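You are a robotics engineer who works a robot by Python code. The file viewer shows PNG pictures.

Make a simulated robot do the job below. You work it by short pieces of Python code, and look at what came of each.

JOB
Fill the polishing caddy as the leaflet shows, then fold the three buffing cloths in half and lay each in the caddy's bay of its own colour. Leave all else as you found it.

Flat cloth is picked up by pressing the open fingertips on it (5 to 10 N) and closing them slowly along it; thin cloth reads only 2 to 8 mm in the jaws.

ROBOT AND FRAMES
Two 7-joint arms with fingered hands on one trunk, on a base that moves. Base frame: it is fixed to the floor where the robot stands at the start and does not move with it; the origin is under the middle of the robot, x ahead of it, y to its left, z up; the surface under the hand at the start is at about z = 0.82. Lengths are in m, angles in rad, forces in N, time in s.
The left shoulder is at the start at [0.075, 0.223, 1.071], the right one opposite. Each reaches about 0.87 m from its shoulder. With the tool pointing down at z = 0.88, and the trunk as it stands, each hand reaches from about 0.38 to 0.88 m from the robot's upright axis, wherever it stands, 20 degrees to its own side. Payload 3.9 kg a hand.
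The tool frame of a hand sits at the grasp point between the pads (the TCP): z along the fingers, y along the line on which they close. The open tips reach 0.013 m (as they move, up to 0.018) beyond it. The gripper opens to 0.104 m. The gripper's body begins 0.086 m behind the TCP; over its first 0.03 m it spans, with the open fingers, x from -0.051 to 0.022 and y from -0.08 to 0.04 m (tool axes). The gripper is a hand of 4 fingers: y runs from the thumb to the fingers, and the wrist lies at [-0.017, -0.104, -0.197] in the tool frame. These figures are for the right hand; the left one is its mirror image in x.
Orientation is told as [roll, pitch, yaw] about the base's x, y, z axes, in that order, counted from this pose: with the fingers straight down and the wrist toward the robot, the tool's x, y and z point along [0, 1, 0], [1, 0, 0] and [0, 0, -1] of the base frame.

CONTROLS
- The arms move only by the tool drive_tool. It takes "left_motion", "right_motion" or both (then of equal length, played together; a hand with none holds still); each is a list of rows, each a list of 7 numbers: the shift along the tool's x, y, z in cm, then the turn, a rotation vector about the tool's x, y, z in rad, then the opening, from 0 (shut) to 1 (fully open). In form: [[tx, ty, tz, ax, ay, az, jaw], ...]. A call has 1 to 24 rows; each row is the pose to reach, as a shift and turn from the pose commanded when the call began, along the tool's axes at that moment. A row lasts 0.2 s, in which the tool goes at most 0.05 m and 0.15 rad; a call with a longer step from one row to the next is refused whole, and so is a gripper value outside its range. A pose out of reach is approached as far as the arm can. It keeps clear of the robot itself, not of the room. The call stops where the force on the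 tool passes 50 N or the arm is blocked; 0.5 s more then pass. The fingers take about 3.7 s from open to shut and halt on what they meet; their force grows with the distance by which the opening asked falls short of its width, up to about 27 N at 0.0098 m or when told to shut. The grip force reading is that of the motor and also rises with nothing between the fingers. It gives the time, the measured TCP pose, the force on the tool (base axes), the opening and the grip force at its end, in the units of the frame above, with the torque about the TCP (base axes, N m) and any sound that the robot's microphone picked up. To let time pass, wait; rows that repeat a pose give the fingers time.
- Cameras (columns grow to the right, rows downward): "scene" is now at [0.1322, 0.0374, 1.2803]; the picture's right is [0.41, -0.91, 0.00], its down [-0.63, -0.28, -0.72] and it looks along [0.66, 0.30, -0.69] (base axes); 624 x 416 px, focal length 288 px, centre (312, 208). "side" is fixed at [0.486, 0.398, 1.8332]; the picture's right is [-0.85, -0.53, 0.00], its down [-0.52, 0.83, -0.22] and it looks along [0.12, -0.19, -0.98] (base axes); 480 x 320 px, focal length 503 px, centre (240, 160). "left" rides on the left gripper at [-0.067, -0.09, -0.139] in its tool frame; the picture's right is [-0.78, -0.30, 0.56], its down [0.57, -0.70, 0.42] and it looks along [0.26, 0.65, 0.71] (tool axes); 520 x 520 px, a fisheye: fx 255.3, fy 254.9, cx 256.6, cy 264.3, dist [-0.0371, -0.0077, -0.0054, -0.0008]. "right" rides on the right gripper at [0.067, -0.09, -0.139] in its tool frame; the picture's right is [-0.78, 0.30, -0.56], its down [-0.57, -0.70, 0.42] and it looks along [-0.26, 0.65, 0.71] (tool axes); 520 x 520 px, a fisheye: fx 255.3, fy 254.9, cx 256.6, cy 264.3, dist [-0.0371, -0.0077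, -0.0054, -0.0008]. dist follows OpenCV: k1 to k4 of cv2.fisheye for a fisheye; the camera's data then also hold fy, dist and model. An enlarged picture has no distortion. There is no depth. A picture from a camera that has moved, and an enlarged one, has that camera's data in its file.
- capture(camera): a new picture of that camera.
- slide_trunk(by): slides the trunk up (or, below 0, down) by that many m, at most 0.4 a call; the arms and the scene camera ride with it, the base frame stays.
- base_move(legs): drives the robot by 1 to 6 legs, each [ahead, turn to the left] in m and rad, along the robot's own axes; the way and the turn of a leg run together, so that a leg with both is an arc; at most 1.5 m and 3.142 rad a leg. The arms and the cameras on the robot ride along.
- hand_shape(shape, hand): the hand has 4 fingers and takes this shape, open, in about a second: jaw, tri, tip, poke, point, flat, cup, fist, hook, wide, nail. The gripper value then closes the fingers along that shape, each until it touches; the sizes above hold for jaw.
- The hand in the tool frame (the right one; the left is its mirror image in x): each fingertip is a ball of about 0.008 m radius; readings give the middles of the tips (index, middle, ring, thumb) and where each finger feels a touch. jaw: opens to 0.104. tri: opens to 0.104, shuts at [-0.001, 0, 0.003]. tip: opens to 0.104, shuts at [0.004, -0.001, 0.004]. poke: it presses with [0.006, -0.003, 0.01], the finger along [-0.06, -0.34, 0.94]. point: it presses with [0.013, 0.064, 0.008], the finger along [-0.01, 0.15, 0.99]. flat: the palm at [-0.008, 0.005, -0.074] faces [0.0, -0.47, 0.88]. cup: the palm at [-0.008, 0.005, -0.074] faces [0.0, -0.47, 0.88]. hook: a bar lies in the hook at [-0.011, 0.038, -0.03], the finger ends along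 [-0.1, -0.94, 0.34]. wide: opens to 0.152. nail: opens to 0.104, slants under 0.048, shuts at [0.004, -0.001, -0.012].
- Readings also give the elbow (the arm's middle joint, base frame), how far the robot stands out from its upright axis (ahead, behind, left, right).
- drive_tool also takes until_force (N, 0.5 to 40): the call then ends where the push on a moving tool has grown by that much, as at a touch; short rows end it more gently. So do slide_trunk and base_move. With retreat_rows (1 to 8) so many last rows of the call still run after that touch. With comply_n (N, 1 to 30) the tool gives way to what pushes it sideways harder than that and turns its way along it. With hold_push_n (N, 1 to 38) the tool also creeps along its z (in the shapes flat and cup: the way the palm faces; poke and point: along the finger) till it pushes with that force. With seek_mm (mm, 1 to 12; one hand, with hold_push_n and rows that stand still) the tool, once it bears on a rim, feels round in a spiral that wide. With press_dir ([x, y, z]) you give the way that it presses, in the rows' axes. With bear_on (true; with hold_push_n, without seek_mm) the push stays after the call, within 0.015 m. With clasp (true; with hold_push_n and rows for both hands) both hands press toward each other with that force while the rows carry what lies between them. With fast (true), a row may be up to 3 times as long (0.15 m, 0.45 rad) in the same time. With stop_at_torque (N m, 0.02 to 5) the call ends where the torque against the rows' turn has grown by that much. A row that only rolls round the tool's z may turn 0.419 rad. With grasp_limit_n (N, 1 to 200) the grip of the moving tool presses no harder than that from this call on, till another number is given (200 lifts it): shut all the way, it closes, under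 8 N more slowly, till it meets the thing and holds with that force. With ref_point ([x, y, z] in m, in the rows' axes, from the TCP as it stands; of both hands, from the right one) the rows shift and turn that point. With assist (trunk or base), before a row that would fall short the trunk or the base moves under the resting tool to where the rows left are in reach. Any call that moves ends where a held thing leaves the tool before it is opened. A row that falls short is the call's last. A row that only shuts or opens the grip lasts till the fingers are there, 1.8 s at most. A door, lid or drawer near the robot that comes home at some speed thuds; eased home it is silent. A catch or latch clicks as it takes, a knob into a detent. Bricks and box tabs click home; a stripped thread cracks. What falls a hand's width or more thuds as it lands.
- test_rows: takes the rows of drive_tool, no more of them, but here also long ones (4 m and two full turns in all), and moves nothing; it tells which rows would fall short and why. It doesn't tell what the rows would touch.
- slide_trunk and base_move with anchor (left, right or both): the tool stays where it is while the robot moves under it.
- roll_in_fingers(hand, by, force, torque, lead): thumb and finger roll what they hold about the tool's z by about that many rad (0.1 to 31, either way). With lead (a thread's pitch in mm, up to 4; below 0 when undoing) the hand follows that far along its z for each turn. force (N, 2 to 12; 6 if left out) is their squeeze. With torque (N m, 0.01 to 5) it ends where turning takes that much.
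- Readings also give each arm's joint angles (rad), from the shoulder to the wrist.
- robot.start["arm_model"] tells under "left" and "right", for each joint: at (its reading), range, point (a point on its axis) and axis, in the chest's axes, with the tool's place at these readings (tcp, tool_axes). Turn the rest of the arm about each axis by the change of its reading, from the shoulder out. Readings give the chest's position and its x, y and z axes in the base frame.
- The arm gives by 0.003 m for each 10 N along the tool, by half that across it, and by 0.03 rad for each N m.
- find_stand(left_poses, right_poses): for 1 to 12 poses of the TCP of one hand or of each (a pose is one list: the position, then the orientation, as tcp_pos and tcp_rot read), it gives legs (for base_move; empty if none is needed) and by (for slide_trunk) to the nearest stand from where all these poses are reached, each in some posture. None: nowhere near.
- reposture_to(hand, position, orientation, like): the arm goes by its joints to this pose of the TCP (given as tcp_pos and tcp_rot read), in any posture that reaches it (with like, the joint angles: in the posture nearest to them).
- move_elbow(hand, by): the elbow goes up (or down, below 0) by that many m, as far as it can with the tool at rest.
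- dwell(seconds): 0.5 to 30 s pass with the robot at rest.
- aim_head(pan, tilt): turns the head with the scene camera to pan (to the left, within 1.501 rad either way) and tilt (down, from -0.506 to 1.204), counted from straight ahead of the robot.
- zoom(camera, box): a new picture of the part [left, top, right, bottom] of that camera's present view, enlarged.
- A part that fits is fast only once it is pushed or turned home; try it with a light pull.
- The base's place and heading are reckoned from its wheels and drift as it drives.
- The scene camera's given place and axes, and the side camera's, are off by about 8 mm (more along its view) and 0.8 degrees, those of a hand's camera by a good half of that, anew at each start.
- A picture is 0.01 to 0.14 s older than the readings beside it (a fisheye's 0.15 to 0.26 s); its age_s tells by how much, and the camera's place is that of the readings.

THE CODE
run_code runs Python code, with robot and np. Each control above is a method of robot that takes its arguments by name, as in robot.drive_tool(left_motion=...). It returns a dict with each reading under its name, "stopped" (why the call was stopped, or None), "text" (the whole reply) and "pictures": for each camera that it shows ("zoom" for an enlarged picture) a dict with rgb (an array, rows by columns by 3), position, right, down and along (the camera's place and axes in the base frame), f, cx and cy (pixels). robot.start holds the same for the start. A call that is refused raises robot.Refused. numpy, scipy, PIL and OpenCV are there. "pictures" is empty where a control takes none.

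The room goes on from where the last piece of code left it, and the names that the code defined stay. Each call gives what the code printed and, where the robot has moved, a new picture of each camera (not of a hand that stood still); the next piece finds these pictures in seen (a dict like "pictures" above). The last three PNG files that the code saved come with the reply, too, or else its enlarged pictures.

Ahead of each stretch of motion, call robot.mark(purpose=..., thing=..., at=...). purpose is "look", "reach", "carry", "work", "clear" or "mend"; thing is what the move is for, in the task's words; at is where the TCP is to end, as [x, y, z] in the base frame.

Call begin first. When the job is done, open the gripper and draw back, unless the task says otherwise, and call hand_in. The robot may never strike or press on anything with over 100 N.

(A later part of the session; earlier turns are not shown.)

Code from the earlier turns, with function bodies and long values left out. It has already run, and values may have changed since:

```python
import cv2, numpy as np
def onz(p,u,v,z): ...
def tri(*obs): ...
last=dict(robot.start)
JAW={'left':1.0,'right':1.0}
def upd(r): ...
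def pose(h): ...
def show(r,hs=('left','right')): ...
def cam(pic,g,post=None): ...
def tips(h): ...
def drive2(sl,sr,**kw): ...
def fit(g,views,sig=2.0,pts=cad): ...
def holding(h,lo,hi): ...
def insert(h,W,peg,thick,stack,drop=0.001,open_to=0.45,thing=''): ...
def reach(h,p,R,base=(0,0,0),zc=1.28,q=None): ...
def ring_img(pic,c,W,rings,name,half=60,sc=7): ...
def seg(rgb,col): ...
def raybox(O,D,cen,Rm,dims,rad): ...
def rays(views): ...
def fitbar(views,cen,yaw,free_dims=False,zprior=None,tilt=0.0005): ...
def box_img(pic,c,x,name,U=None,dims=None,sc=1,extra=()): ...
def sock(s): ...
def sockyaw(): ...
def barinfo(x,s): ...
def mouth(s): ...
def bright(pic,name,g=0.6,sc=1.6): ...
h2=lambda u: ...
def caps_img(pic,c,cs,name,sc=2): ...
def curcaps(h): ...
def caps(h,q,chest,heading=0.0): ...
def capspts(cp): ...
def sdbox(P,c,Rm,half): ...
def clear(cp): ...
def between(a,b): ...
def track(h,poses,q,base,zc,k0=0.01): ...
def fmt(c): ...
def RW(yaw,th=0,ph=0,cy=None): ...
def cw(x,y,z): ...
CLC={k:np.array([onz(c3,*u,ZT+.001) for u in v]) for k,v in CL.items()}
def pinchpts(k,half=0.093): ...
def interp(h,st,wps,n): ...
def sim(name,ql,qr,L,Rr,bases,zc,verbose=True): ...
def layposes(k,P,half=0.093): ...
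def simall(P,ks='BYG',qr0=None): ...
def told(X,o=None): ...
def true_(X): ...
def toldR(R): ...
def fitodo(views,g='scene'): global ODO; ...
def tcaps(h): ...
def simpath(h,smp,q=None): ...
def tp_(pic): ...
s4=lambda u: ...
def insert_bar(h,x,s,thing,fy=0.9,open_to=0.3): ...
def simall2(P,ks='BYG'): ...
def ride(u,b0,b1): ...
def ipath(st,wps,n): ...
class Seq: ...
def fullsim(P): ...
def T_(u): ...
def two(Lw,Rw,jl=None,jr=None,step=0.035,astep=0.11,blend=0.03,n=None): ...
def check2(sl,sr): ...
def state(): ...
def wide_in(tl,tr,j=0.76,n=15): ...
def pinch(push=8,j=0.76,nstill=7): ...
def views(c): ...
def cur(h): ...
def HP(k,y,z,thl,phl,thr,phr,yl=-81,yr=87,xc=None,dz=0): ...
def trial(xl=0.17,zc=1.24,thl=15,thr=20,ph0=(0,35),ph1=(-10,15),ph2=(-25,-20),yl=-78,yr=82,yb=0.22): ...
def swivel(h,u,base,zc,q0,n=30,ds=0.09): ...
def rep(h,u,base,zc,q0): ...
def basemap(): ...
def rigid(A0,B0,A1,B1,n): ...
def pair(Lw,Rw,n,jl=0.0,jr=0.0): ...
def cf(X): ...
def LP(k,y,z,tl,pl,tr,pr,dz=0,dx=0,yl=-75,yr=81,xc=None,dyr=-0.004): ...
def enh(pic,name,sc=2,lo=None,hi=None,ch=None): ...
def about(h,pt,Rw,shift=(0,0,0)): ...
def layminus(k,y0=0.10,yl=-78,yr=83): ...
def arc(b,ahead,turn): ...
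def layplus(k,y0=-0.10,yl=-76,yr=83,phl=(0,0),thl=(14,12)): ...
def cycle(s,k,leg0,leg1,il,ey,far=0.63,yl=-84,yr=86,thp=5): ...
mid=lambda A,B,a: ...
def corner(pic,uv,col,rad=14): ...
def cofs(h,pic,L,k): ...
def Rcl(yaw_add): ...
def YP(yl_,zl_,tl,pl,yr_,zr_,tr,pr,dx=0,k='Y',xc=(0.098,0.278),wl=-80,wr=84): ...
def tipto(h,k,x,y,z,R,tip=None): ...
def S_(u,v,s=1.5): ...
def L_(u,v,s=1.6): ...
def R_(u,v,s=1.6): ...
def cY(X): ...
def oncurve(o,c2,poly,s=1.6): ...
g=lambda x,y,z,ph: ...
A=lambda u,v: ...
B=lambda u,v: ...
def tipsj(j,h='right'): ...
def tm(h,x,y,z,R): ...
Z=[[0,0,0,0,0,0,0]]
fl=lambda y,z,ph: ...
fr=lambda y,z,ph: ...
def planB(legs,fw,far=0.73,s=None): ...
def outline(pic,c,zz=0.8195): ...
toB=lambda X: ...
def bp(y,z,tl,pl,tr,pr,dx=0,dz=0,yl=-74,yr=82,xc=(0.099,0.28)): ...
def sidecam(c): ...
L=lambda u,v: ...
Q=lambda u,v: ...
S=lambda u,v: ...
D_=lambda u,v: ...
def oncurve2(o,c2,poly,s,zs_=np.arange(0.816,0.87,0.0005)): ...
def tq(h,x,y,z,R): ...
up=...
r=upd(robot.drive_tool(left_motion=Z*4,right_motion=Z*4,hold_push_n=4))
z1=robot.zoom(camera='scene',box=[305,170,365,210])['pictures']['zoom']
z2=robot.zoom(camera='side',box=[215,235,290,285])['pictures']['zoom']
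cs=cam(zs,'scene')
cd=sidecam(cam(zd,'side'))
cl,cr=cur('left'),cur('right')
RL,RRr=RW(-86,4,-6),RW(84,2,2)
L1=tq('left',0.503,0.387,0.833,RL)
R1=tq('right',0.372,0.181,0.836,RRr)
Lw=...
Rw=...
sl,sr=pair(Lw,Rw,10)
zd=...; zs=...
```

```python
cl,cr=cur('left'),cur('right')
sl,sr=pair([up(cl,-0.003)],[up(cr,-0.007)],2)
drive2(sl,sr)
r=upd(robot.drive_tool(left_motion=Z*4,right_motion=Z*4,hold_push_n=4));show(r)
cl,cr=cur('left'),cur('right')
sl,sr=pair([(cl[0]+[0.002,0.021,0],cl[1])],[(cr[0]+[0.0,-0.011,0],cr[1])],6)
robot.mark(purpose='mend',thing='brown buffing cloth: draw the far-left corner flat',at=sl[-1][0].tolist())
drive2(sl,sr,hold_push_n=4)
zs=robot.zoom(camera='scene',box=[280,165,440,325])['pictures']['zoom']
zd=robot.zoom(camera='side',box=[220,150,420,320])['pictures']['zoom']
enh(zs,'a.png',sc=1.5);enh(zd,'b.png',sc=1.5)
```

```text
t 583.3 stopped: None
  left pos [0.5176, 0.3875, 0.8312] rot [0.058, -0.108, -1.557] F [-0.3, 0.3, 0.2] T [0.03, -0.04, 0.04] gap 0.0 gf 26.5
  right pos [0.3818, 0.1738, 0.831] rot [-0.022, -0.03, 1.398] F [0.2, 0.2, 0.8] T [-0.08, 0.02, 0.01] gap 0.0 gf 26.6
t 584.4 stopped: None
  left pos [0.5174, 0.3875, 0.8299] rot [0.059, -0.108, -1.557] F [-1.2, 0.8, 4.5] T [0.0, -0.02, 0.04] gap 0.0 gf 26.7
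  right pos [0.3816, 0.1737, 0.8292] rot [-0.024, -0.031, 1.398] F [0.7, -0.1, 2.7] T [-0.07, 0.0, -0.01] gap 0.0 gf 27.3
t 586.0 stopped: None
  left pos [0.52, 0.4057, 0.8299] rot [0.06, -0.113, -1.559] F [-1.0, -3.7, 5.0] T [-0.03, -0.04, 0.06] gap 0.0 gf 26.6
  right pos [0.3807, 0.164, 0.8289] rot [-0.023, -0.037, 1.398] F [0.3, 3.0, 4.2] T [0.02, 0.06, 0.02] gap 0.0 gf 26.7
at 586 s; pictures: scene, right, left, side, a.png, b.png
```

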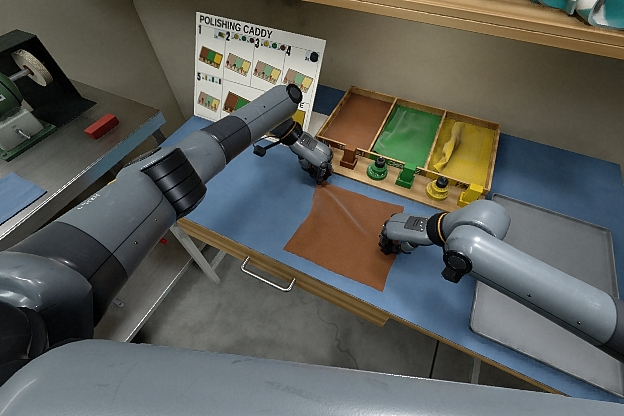

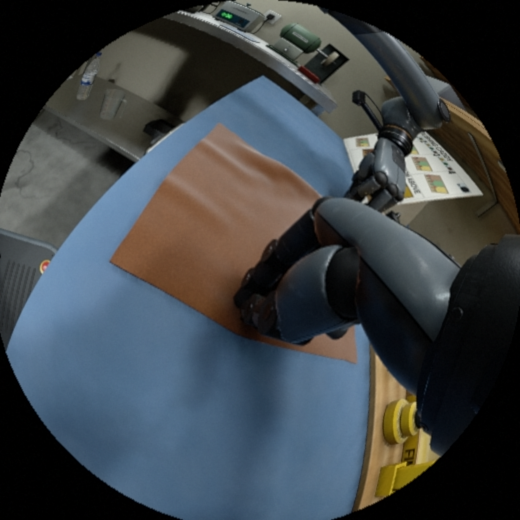

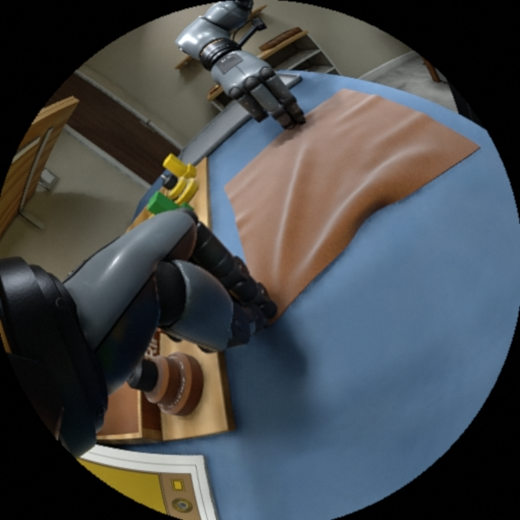

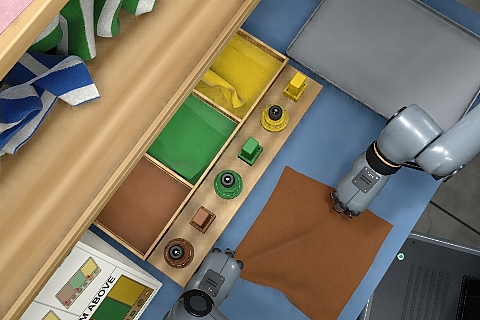

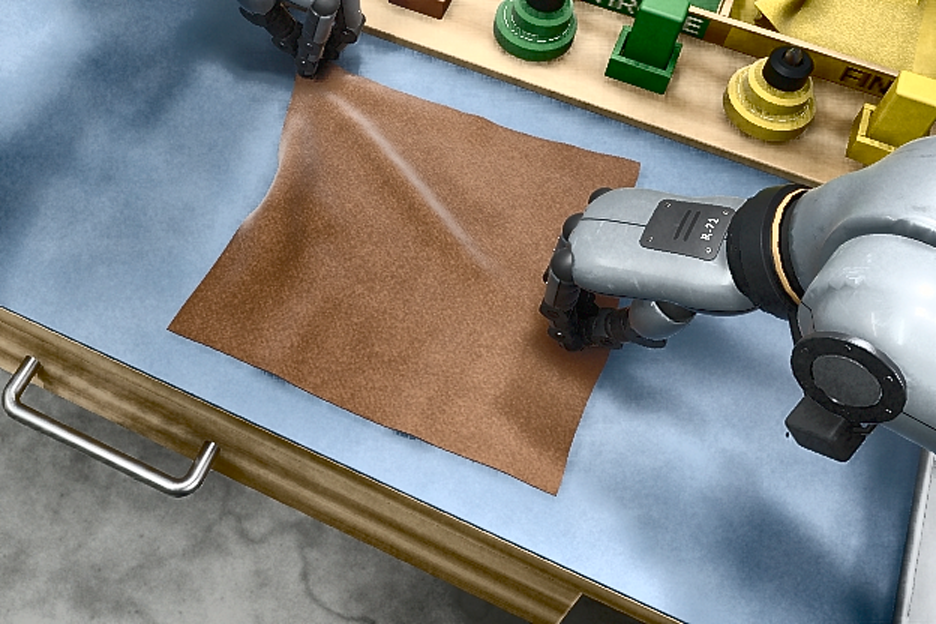

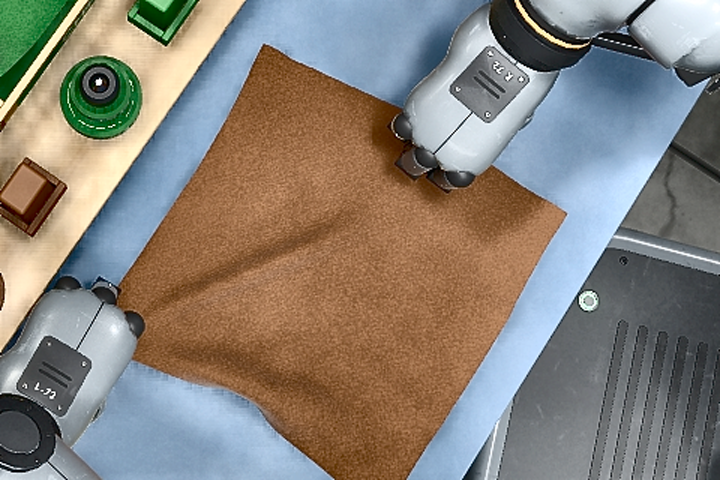

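```python
cs=cam(zs,'scene');cd=sidecam(cam(zd,'side'))
P={}
for nm,a,b in (('FR',(640,162),(264,44)),('NR',(555,494),(567,213)),('NL',(167,328),None)):
    P[nm]=true_(onz(cs,a[0]/1.5,a[1]/1.5,0.82))
    print(nm,np.round(P[nm],4),None if b is None else np.round(true_(onz(cd,b[0]/1.5,b[1]/1.5,0.82)),4))
for p in ((120,287),(170,215),(215,135),(135,362),(230,393),(290,445),(408,478)): print(p,np.round(true_(onz(cd,p[0]/1.5,p[1]/1.5,0.82)),4))
AB2=0.03
PL=np.array([0.308,0.2697,0.853]);PR=np.array([0.499,0.2752,0.853])
RL,RRr=RW(-87,4,0,AB2),RW(88,4,0,AB2)
cl,cr=cur('left'),cur('right')
Lw=[up(cl,0.022),(cl[0]*0.7+PL*0.3+[-0.01,0.02,0.035],mid(cl[1],RL,.3)),(cl[0]*0.15+PL*0.85+[-0.005,0.01,0.025],mid(cl[1],RL,.85)),(PL,RL)]
Rw=[up(cr,0.022),(cr[0]*0.7+PR*0.3+[0.01,-0.02,0.035],mid(cr[1],RRr,.3)),(cr[0]*0.15+PR*0.85+[0,-0.015,0.025],mid(cr[1],RRr,.85)),(PR,RRr)]
sl,sr=pair(Lw,Rw,13)
js=[0,0]+list(np.linspace(0.06,0.53,9))+[0.53,0.53]
sl=[(p,R,j) for (p,R,_),j in zip(sl,js)];sr=[(p,R,j) for (p,R,_),j in zip(sr,js)]
print(check2(sl,sr))
```

```text
FR [0.5245 0.1696 0.82  ] [0.525  0.1681 0.82  ]
NR [0.28   0.1593 0.82  ] [0.2812 0.1593 0.82  ]
NL [0.2856 0.4069 0.82  ] None
(120, 287) [0.521  0.3702 0.82  ]
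(170, 215) [0.5178 0.3091 0.82  ]
(215, 135) [0.5205 0.2437 0.82  ]
(135, 362) [0.4851 0.4079 0.82  ]
(230, 393) [0.4188 0.3908 0.82  ]
(290, 445) [0.3663 0.3984 0.82  ]
(408, 478) [0.2875 0.3745 0.82  ]
model    err 0.000 0.000 marg 0.42 0.29 Lrow 0.036(palm2) Rrow 0.048(palm2) LR 0.056(palm2/palm1)
      [ 0.67  0.81 -1.13  2.09  1.22 -0.96 -0.6 ] [ 0.69  0.72 -0.89  1.65  1.2  -0.94 -0.49]
13 every row is in reach
True
at 588 s; pictures: scene, side
```

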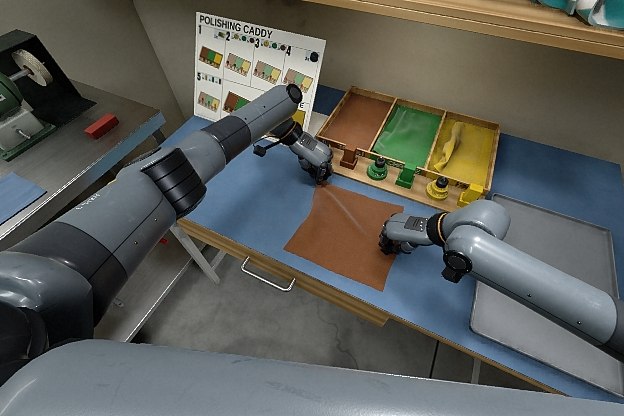

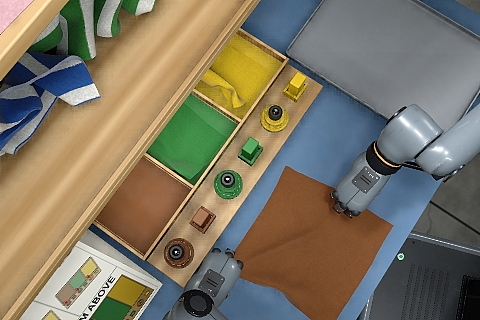

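```python
PL=np.array([0.310,0.2697,0.853]);PR=np.array([0.491,0.277,0.853])
Lw=[up(cl,0.022),(cl[0]*0.7+PL*0.3+[-0.01,0.025,0.035],mid(cl[1],RL,.3)),(cl[0]*0.15+PL*0.85+[-0.005,0.015,0.025],mid(cl[1],RL,.85)),(PL,RL)]
Rw=[up(cr,0.022),(cr[0]*0.7+PR*0.3+[0.01,-0.025,0.035],mid(cr[1],RRr,.3)),(cr[0]*0.15+PR*0.85+[0.004,-0.02,0.025],mid(cr[1],RRr,.85)),(PR,RRr)]
sl,sr=pair(Lw,Rw,13)
sl=[(p,R,j) for (p,R,_),j in zip(sl,js)];sr=[(p,R,j) for (p,R,_),j in zip(sr,js)]
if check2(sl,sr):
    robot.mark(purpose='reach',thing='brown buffing cloth: its middle line',at=told(PL).tolist())
    drive2(sl,sr)
    zs=robot.zoom(camera='scene',box=[280,165,440,325])['pictures']['zoom']
    zd=robot.zoom(camera='side',box=[215,150,425,325-5])['pictures']['zoom']
    enh(zs,'a.png',sc=1.5);enh(zd,'b.png',sc=1.5)
```

```text
model    err 0.000 0.000 marg 0.43 0.29 Lrow 0.036(palm2) Rrow 0.056(palm2)
      [ 0.67  0.81 -1.13  2.09  1.22 -0.96 -0.6 ] [ 0.68  0.73 -0.89  1.68  1.18 -0.94 -0.46]
13 every row is in reach
t 593.3 stopped: None
  left pos [0.3155, 0.2703, 0.8493] rot [0.068, -0.004, -1.51] F [-0.8, 0.3, -0.1] T [0.0, -0.1, 0.06] gap 0.0544 gf 0.1
  right pos [0.4981, 0.2716, 0.8503] rot [-0.067, 0.006, 1.553] F [0.4, 0.0, 0.8] T [-0.07, 0.03, 0.02] gap 0.0526 gf 0.2
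at 593 s; pictures: scene, right, left, side, a.png, b.png
```

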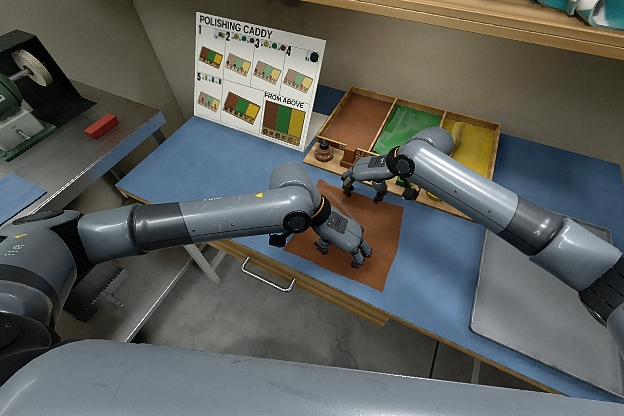

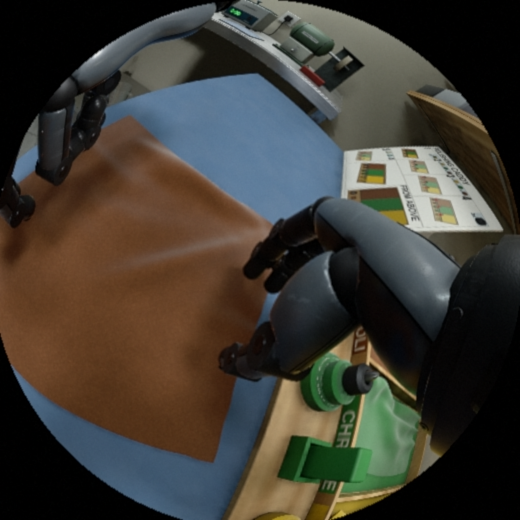

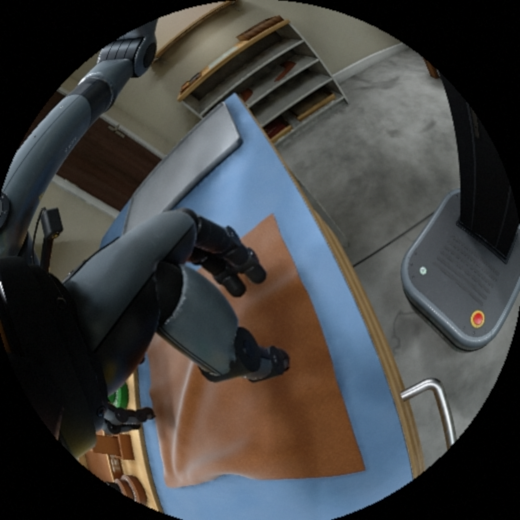

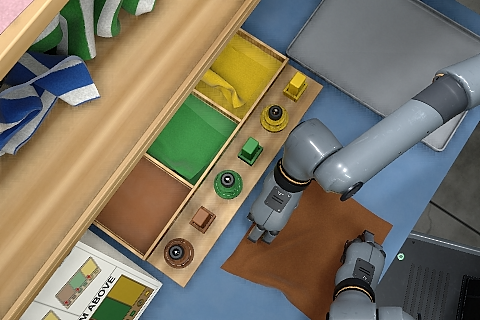

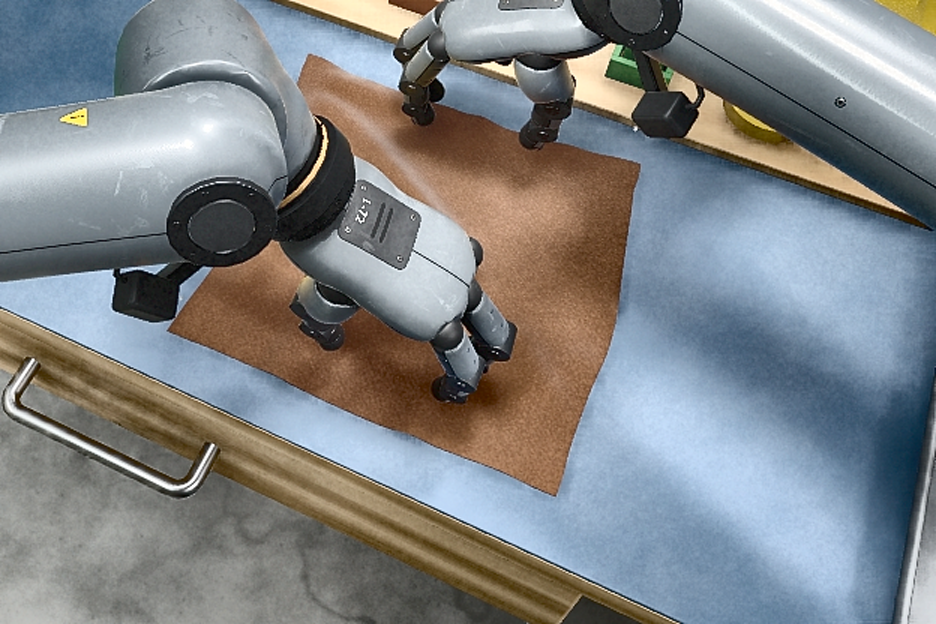

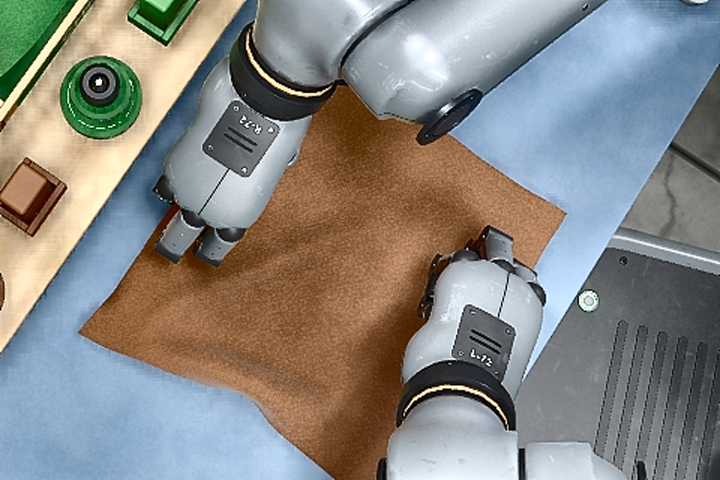

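```python
cs=cam(zs,'scene');cd=sidecam(cam(zd,'side'))
Q={}
for nm,a,b in (('FL',(308,54),(79,332)),('FR',(640,162),None),('NR',(555,494),(567,213)),('NL',(167,328),None)):
    Q[nm]=true_(onz(cs,a[0]/1.5,a[1]/1.5,0.82))
    print(nm,np.round(Q[nm],4),None if b is None else np.round(true_(onz(cd,b[0]/1.5,b[1]/1.5,0.82)),4))
CLC['B']=np.array([Q['FL'],Q['FR'],Q['NR'],Q['NL']])
pl_=robot.capture(camera='left')['pictures']['left'];pr_=robot.capture(camera='right')['pictures']['right']
cofs('left',pl_,[(3,(365,470)),(2,(273,213)),(0,(167,486))],'B')
cofs('right',pr_,[(1,(213,461)),(3,(131,116))],'B')
print(cur('left')[0],cur('right')[0])
print([np.round(true_(t),4) for t in tips('left')],[np.round(true_(t),4) for t in tips('right')])
print(last['left_fingertips'],last['right_fingertips'])
```

```text
FL [0.5253 0.4144 0.82  ] [0.5288 0.4113 0.82  ]
FR [0.5254 0.1701 0.82  ] None
NR [0.2809 0.1598 0.82  ] [0.2812 0.1593 0.82  ]
NL [0.2864 0.4075 0.82  ] None
left NL [364.7 469.8] [-0.001  -0.0013 -0.    ]
left NR [272.2 212.9] [-0.0007 -0.0065 -0.    ]
left FL [166.3 486.4] [ 0.0036 -0.0018 -0.    ]
right FR [212.6 462.2] [-0.0033 -0.0013 -0.    ]
right NL [129.7 114.3] [-0.0057 -0.0029 -0.    ]
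[0.3095 0.2717 0.8493] [0.492  0.2763 0.8503]
[array([0.3025, 0.2351, 0.8453]), array([0.323 , 0.2381, 0.8469]), array([0.3346, 0.2812, 0.9057]), array([0.3063, 0.3083, 0.8464])] [array([0.4824, 0.3111, 0.8462]), array([0.5034, 0.312 , 0.8455]), array([0.5176, 0.2688, 0.9055]), array([0.4919, 0.2405, 0.8472])]
[[-0.0101, 0.0359, 0.0035], [0.0106, 0.0346, 0.0033], [0.0296, -0.0072, -0.0545], [-0.0005, -0.0367, 0.0027]] [[0.0099, 0.0348, 0.0032], [-0.011, 0.0357, 0.0053], [-0.0292, -0.0078, -0.0533], [0.0004, -0.0358, 0.0033]]
at 593 s; pictures: none, as the robot has not moved
```

```python
PL=np.array([0.310,0.269,0.836]);PR=np.array([0.489,0.2757,0.836])
sl,sr=pair([(PL,RL)],[(PR,RRr)],3,0.53,0.53)
drive2(sl,sr)
robot.mark(purpose='work',thing='brown buffing cloth: pinch up its middle line',at=told(PL).tolist())
row=lambda j:[0,0,0,0,0,0,float(j)]
r=upd(robot.drive_tool(left_motion=[row(.53)]*7,right_motion=[row(.53)]*7,hold_push_n=7));show(r)
print(r['left_fingertips'],r['right_fingertips']);print({k:v for k,v in r.items() if 'touch' in k})
```

```text
t 594.2 stopped: None
  left pos [0.3161, 0.2685, 0.8355] rot [0.07, 0.004, -1.505] F [-0.7, 0.2, 0.3] T [0.03, -0.08, 0.06] gap 0.0544 gf 0.1
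  right pos [0.4951, 0.2708, 0.8359] rot [-0.073, 0.0, 1.545] F [0.1, 0.2, 0.6] T [-0.07, 0.0, 0.0] gap 0.0526 gf 0.0
t 596.0 stopped: None
  left pos [0.317, 0.2673, 0.8314] rot [0.073, -0.005, -1.504] F [0.0, 2.3, 6.9] T [-0.18, 0.02, 0.02] gap 0.054 gf 0.0
  right pos [0.4948, 0.2718, 0.8292] rot [-0.077, 0.0, 1.545] F [-0.2, -0.2, 6.3] T [-0.14, 0.05, 0.0] gap 0.0547 gf 0.2
[[-0.0093, 0.0332, 0.0039], [0.0106, 0.0346, 0.0033], [0.0296, -0.0072, -0.0545], [-0.0005, -0.0367, 0.0027]] [[0.0099, 0.0348, 0.0032], [-0.011, 0.0357, 0.0053], [-0.0292, -0.0078, -0.0533], [0.0004, -0.0358, 0.0033]]
{'right_touch': [[0.0154, 0.0374, 0.0125], None, None, None]}
at 596 s; pictures: scene, right, left, side
```

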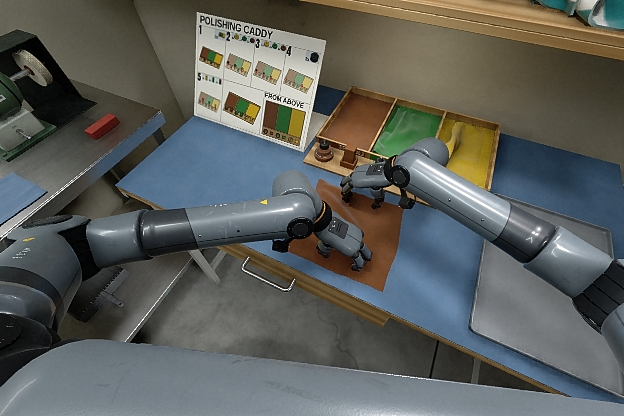

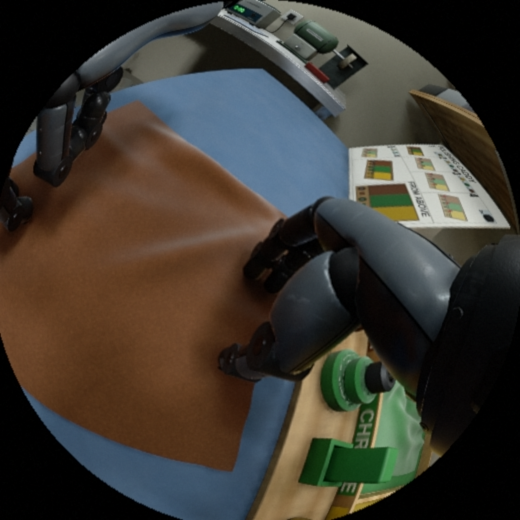

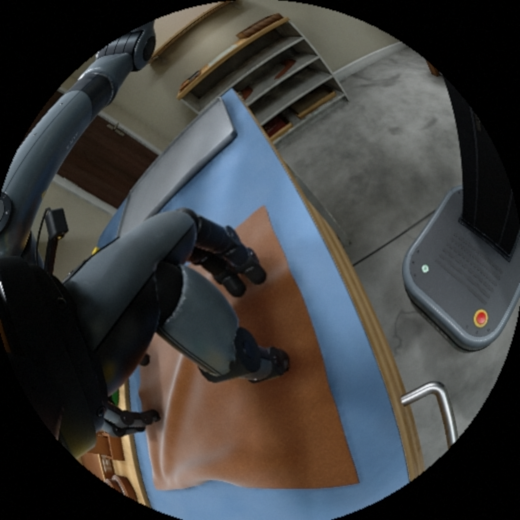

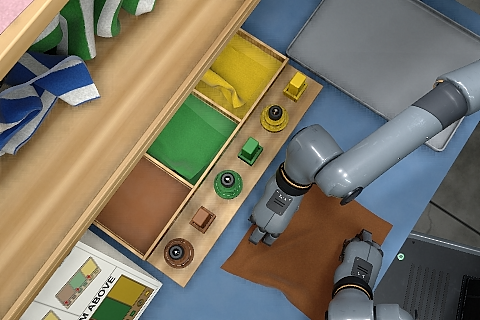

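```python
p,R=pose('left')
rv=R.T@np.array([-np.deg2rad(1.8),0,0])
r=upd(robot.drive_tool(left_motion=[[0,0,0,*(rv*0.5),0.53]]+[[0,0,0,*rv,0.53]]*4,right_motion=[row(.53)]*5,hold_push_n=7));show(r)
print(r['left_fingertips'],r['right_fingertips']);print({k:v for k,v in r.items() if 'touch' in k})
```

```text
t 597.5 stopped: None
  left pos [0.3167, 0.2678, 0.8317] rot [0.072, -0.024, -1.506] F [-0.3, 0.3, 4.7] T [0.23, -0.03, 0.02] gap 0.0554 gf 0.1
  right pos [0.4948, 0.2715, 0.8291] rot [-0.077, 0.0, 1.545] F [-0.2, 0.0, 6.0] T [-0.15, 0.04, -0.01] gap 0.0551 gf 0.0
[[-0.0103, 0.0344, 0.0036], [0.0106, 0.0346, 0.0033], [0.0296, -0.0072, -0.0545], [0.0005, -0.0371, 0.0023]] [[0.0099, 0.0348, 0.0032], [-0.0107, 0.036, 0.0028], [-0.0292, -0.0078, -0.0533], [0.0004, -0.0358, 0.0033]]
{'left_touch': [None, None, None, [-0.0038, -0.0412, 0.0124]], 'right_touch': [[0.0144, 0.0368, 0.0123], None, None, None]}
at 598 s; pictures: scene, side
```

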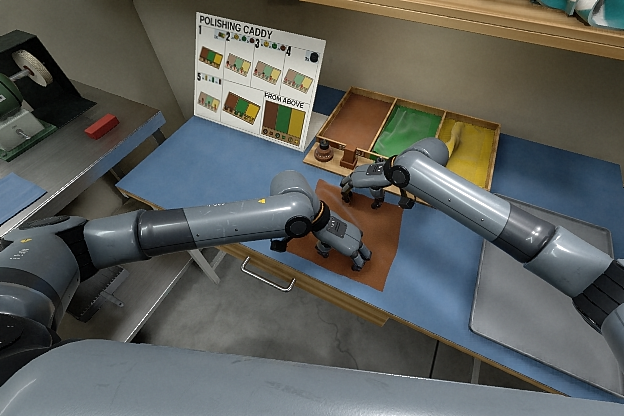

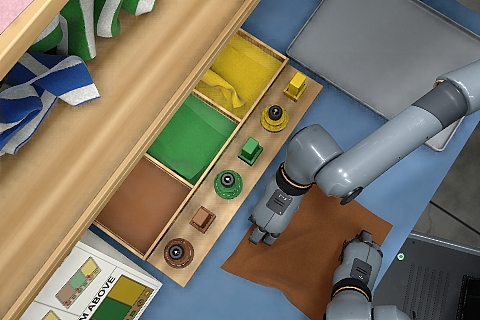

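```python
p,R=pose('left')
rv=R.T@np.array([np.deg2rad(0.85),0,0])
jj=[0.53,0.53,0.53]+list(np.arange(0.495,0.19,-0.033))
r=upd(robot.drive_tool(left_motion=[[0,0,0,*rv,float(j)] for j in jj],right_motion=[row(j) for j in jj],hold_push_n=7));show(r)
JAW['left']=JAW['right']=float(jj[-1]);print(jj[-1])
print(r['left_fingertips'],r['right_fingertips']);print({k:v for k,v in r.items() if 'touch' in k})
z1=robot.zoom(camera='left',box=[150,200,370,420])['pictures']['zoom'];enh(z1,'a.png',sc=1.4)
z2=robot.zoom(camera='right',box=[130,200,350,420])['pictures']['zoom'];enh(z2,'b.png',sc=1.4)
zs=robot.zoom(camera='scene',box=[280,165,440,325])['pictures']['zoom'];enh(zs,'c.png',sc=1.5)
```

```text
t 603.0 stopped: stopped in row 13 (left hand): the held thing left the tool; the commanded pose is now the measured one
  left pos [0.3176, 0.265, 0.8321] rot [0.073, -0.03, -1.508] F [-0.5, -0.9, 3.2] T [0.05, -0.05, 0.04] gap 0.0202 gf 0.0
  right pos [0.4962, 0.2733, 0.8285] rot [-0.075, -0.009, 1.545] F [-0.5, 0.4, 3.1] T [-0.06, 0.01, -0.01] gap 0.014 gf 1.3
0.19799999999999973
[[-0.0085, 0.0178, 0.0041], [0.0115, 0.0186, 0.0037], [0.0296, -0.0072, -0.0545], [0.0007, -0.0184, 0.0034]] [[0.0084, 0.0128, 0.0028], [-0.0116, 0.0137, 0.0043], [-0.0305, -0.0074, -0.0579], [0.0004, -0.0112, 0.0024]]
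{'left_touch': [None, None, None, [-0.0036, -0.022, 0.0133]], 'right_touch': [[0.0115, 0.0134, 0.012], None, None, None]}
at 603 s; pictures: scene, right, left, side, a.png, b.png, c.png
```

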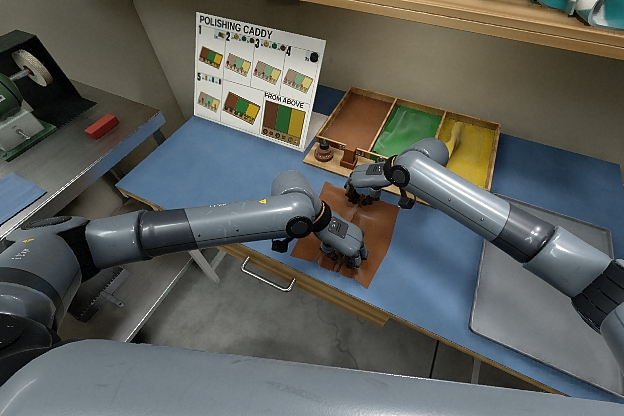

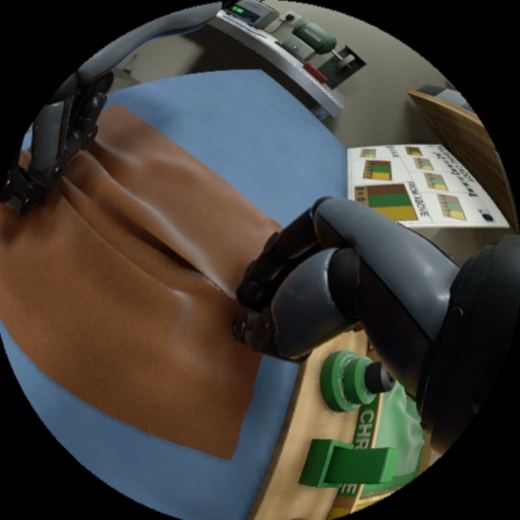

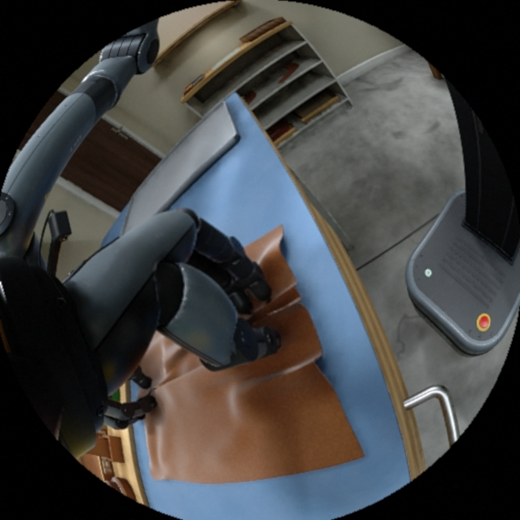

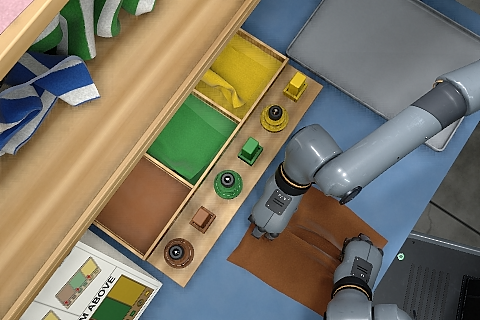

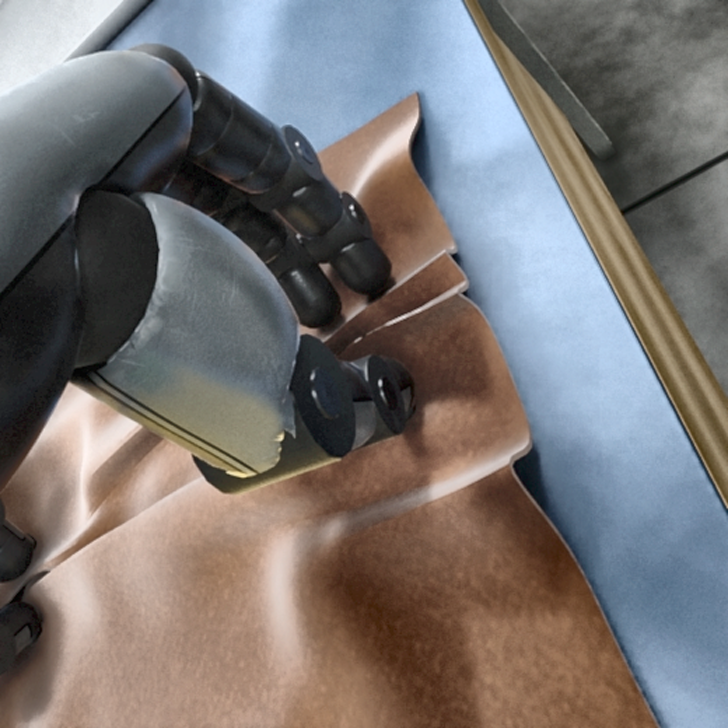

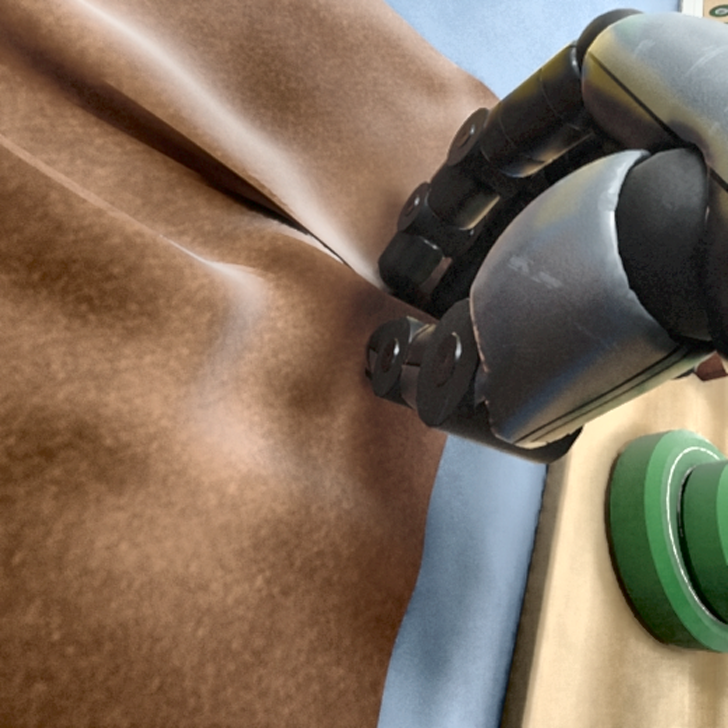

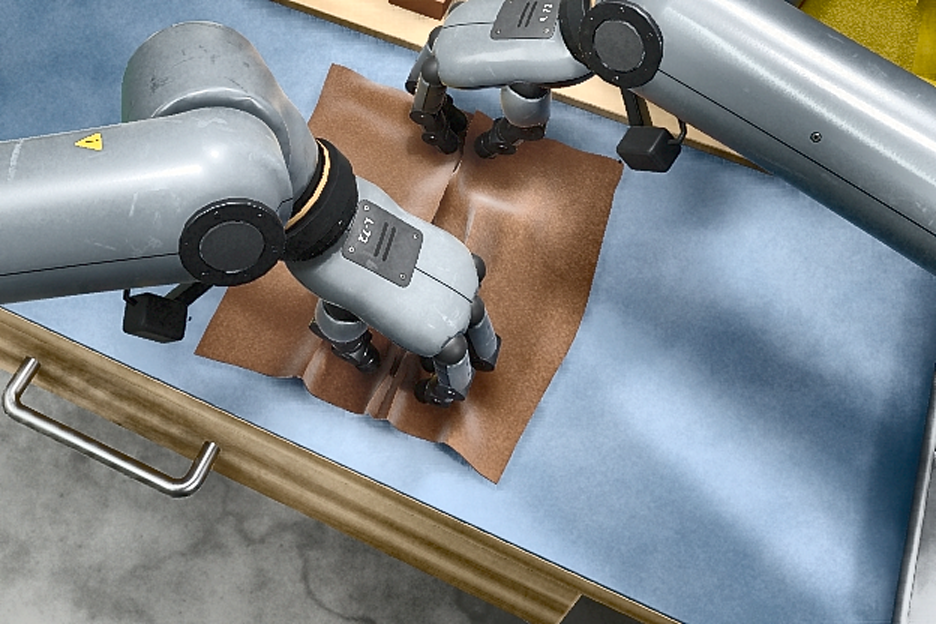

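```python
cl,cr=cur('left'),cur('right')
RL=RW(-87,4,-0.9,AB2)
sl,sr=pair([(np.array([0.310,0.269,0.843]),RL)],[(np.array([0.489,0.2757,0.841]),RRr)],3,0.2,0.14)
sl=sl+[(sl[-1][0],sl[-1][1],0.5)];sr=sr+[(sr[-1][0],sr[-1][1],0.5)]
drive2(sl,sr)
def peek():
    global z1,z2,zs
    z1=robot.zoom(camera='left',box=[150,200,370,420])['pictures']['zoom'];enh(z1,'a.png',sc=1.4)
    z2=robot.zoom(camera='right',box=[130,200,350,420])['pictures']['zoom'];enh(z2,'b.png',sc=1.4)
    zs=robot.zoom(camera='scene',box=[280,165,440,325])['pictures']['zoom'];enh(zs,'c.png',sc=1.5)
peek()
```

```text
t 604.9 stopped: None
  left pos [0.3167, 0.2679, 0.8412] rot [0.07, -0.019, -1.508] F [-0.5, 0.0, -0.3] T [0.01, -0.05, 0.04] gap 0.0504 gf 0.0
  right pos [0.496, 0.2708, 0.84] rot [-0.068, -0.004, 1.545] F [0.0, 0.1, 0.4] T [-0.05, -0.01, -0.02] gap 0.0508 gf 0.1
at 605 s; pictures: scene, right, left, side, a.png, b.png, c.png
```

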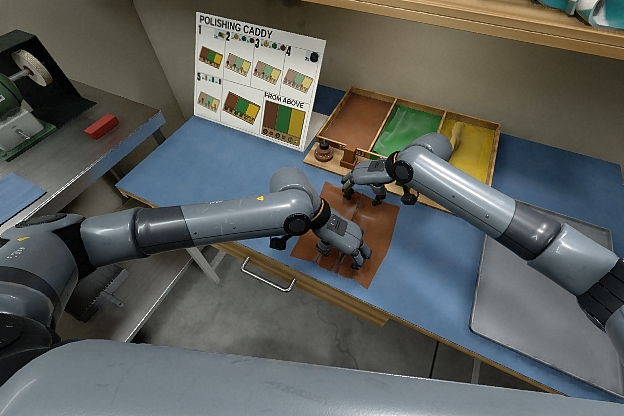

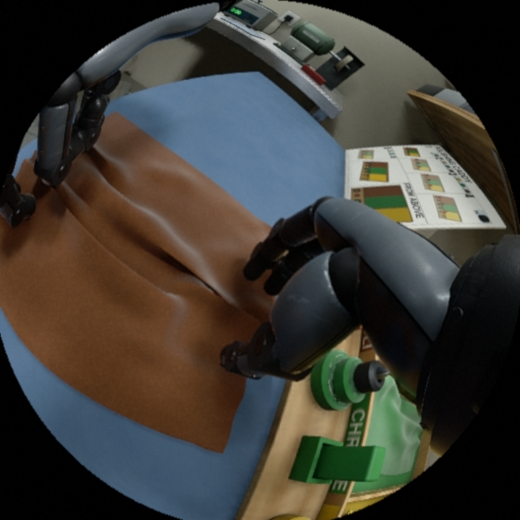

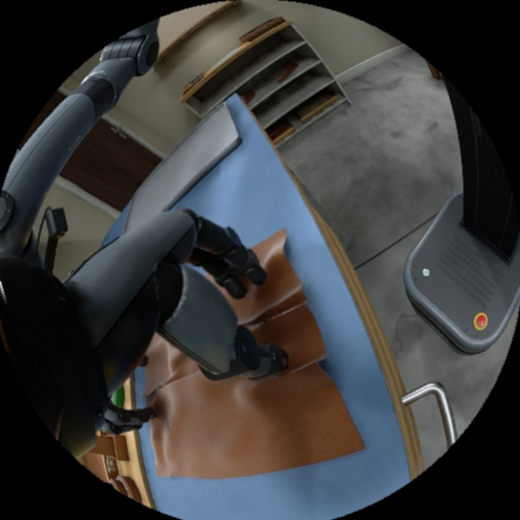

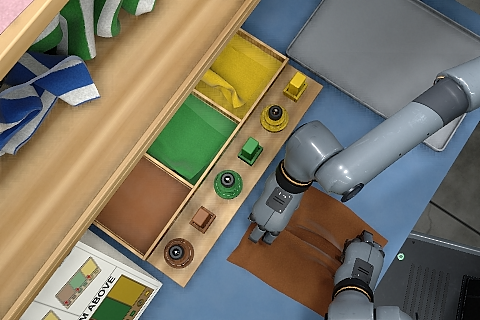

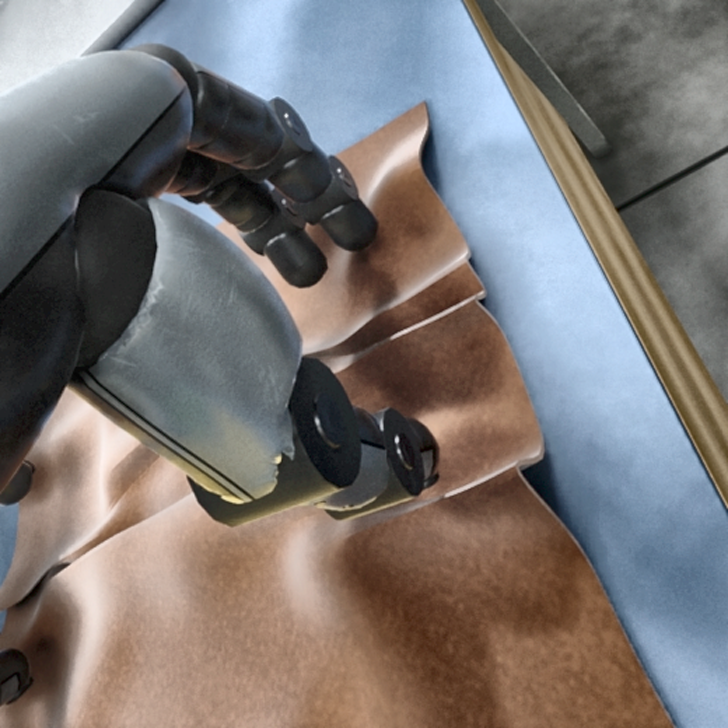

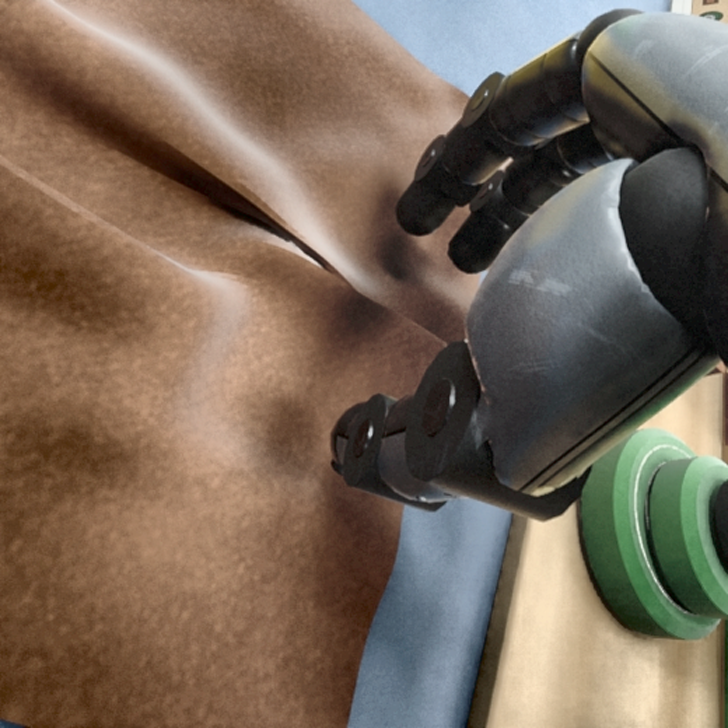

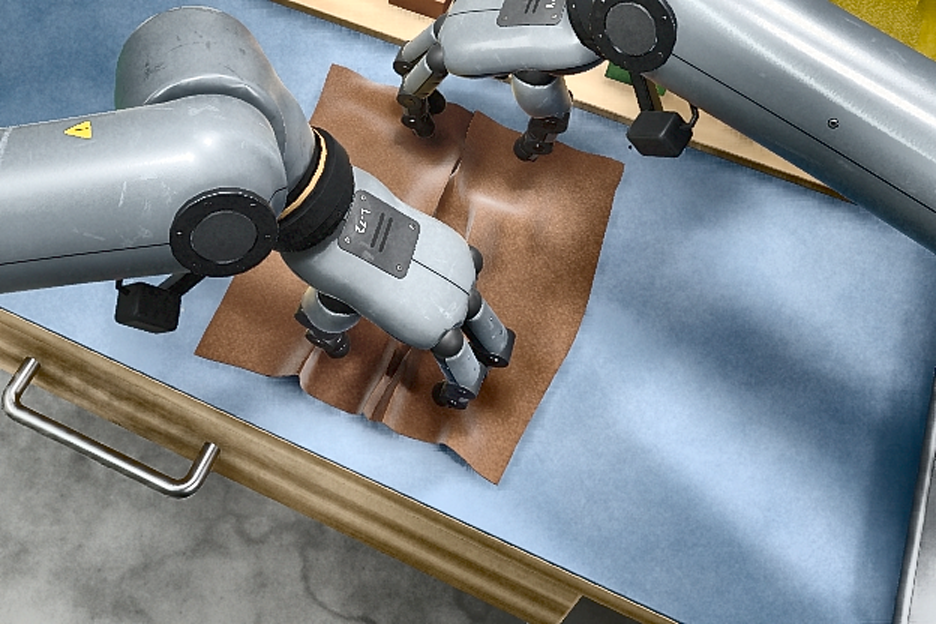

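```python
c1=cam(z1,'left');c2=cam(z2,'right');cs=cam(zs,'scene')
for nm,a,b in (('NR',(425,100),(497,484)),('r2',(412,150),(440,443)),('A',(470,253),(386,419)),('B',(485,292),(368,414)),('bump',(543,452),(303,374))):
    X,res=tri((c1,a[0]/1.4,a[1]/1.4),(cs,b[0]/1.5,b[1]/1.5));print(nm,np.round(true_(X),4),res)
for nm,b in (('FL',(333,65)),('FR',(624,162)),('NL',(195,354)),('NR',(497,484)),('far crease',(472,112))):
    print(nm,np.round(true_(onz(cs,b[0]/1.5,b[1]/1.5,0.82)),4))
a_=robot.zoom(camera='scene',box=[305,235,375,290])['pictures']['zoom'];enh(a_,'a.png',sc=1.6)
b_=robot.zoom(camera='scene',box=[335,180,395,225])['pictures']['zoom'];enh(b_,'b.png',sc=1.6)
c_=robot.zoom(camera='side',box=[255,195,375,290])['pictures']['zoom'];enh(c_,'c.png',sc=2)
```

```text
NR [0.2721 0.1914 0.8239] [0.0001 0.0001]
r2 [0.2746 0.2279 0.8452] [0.0013 0.0013]
A [0.277  0.2613 0.835 ] [0.0016 0.0016]
B [0.2779 0.2722 0.8315] [0.0009 0.0009]
bump [0.2808 0.3156 0.8371] [0.0034 0.0034]
FL [0.5229 0.3936 0.82  ]
FR [0.5212 0.1799 0.82  ]
NL [0.2776 0.3838 0.82  ]
NR [0.2735 0.1913 0.82  ]
far crease [0.5215 0.2878 0.82  ]
at 605 s; pictures: a.png, b.png, c.png
```

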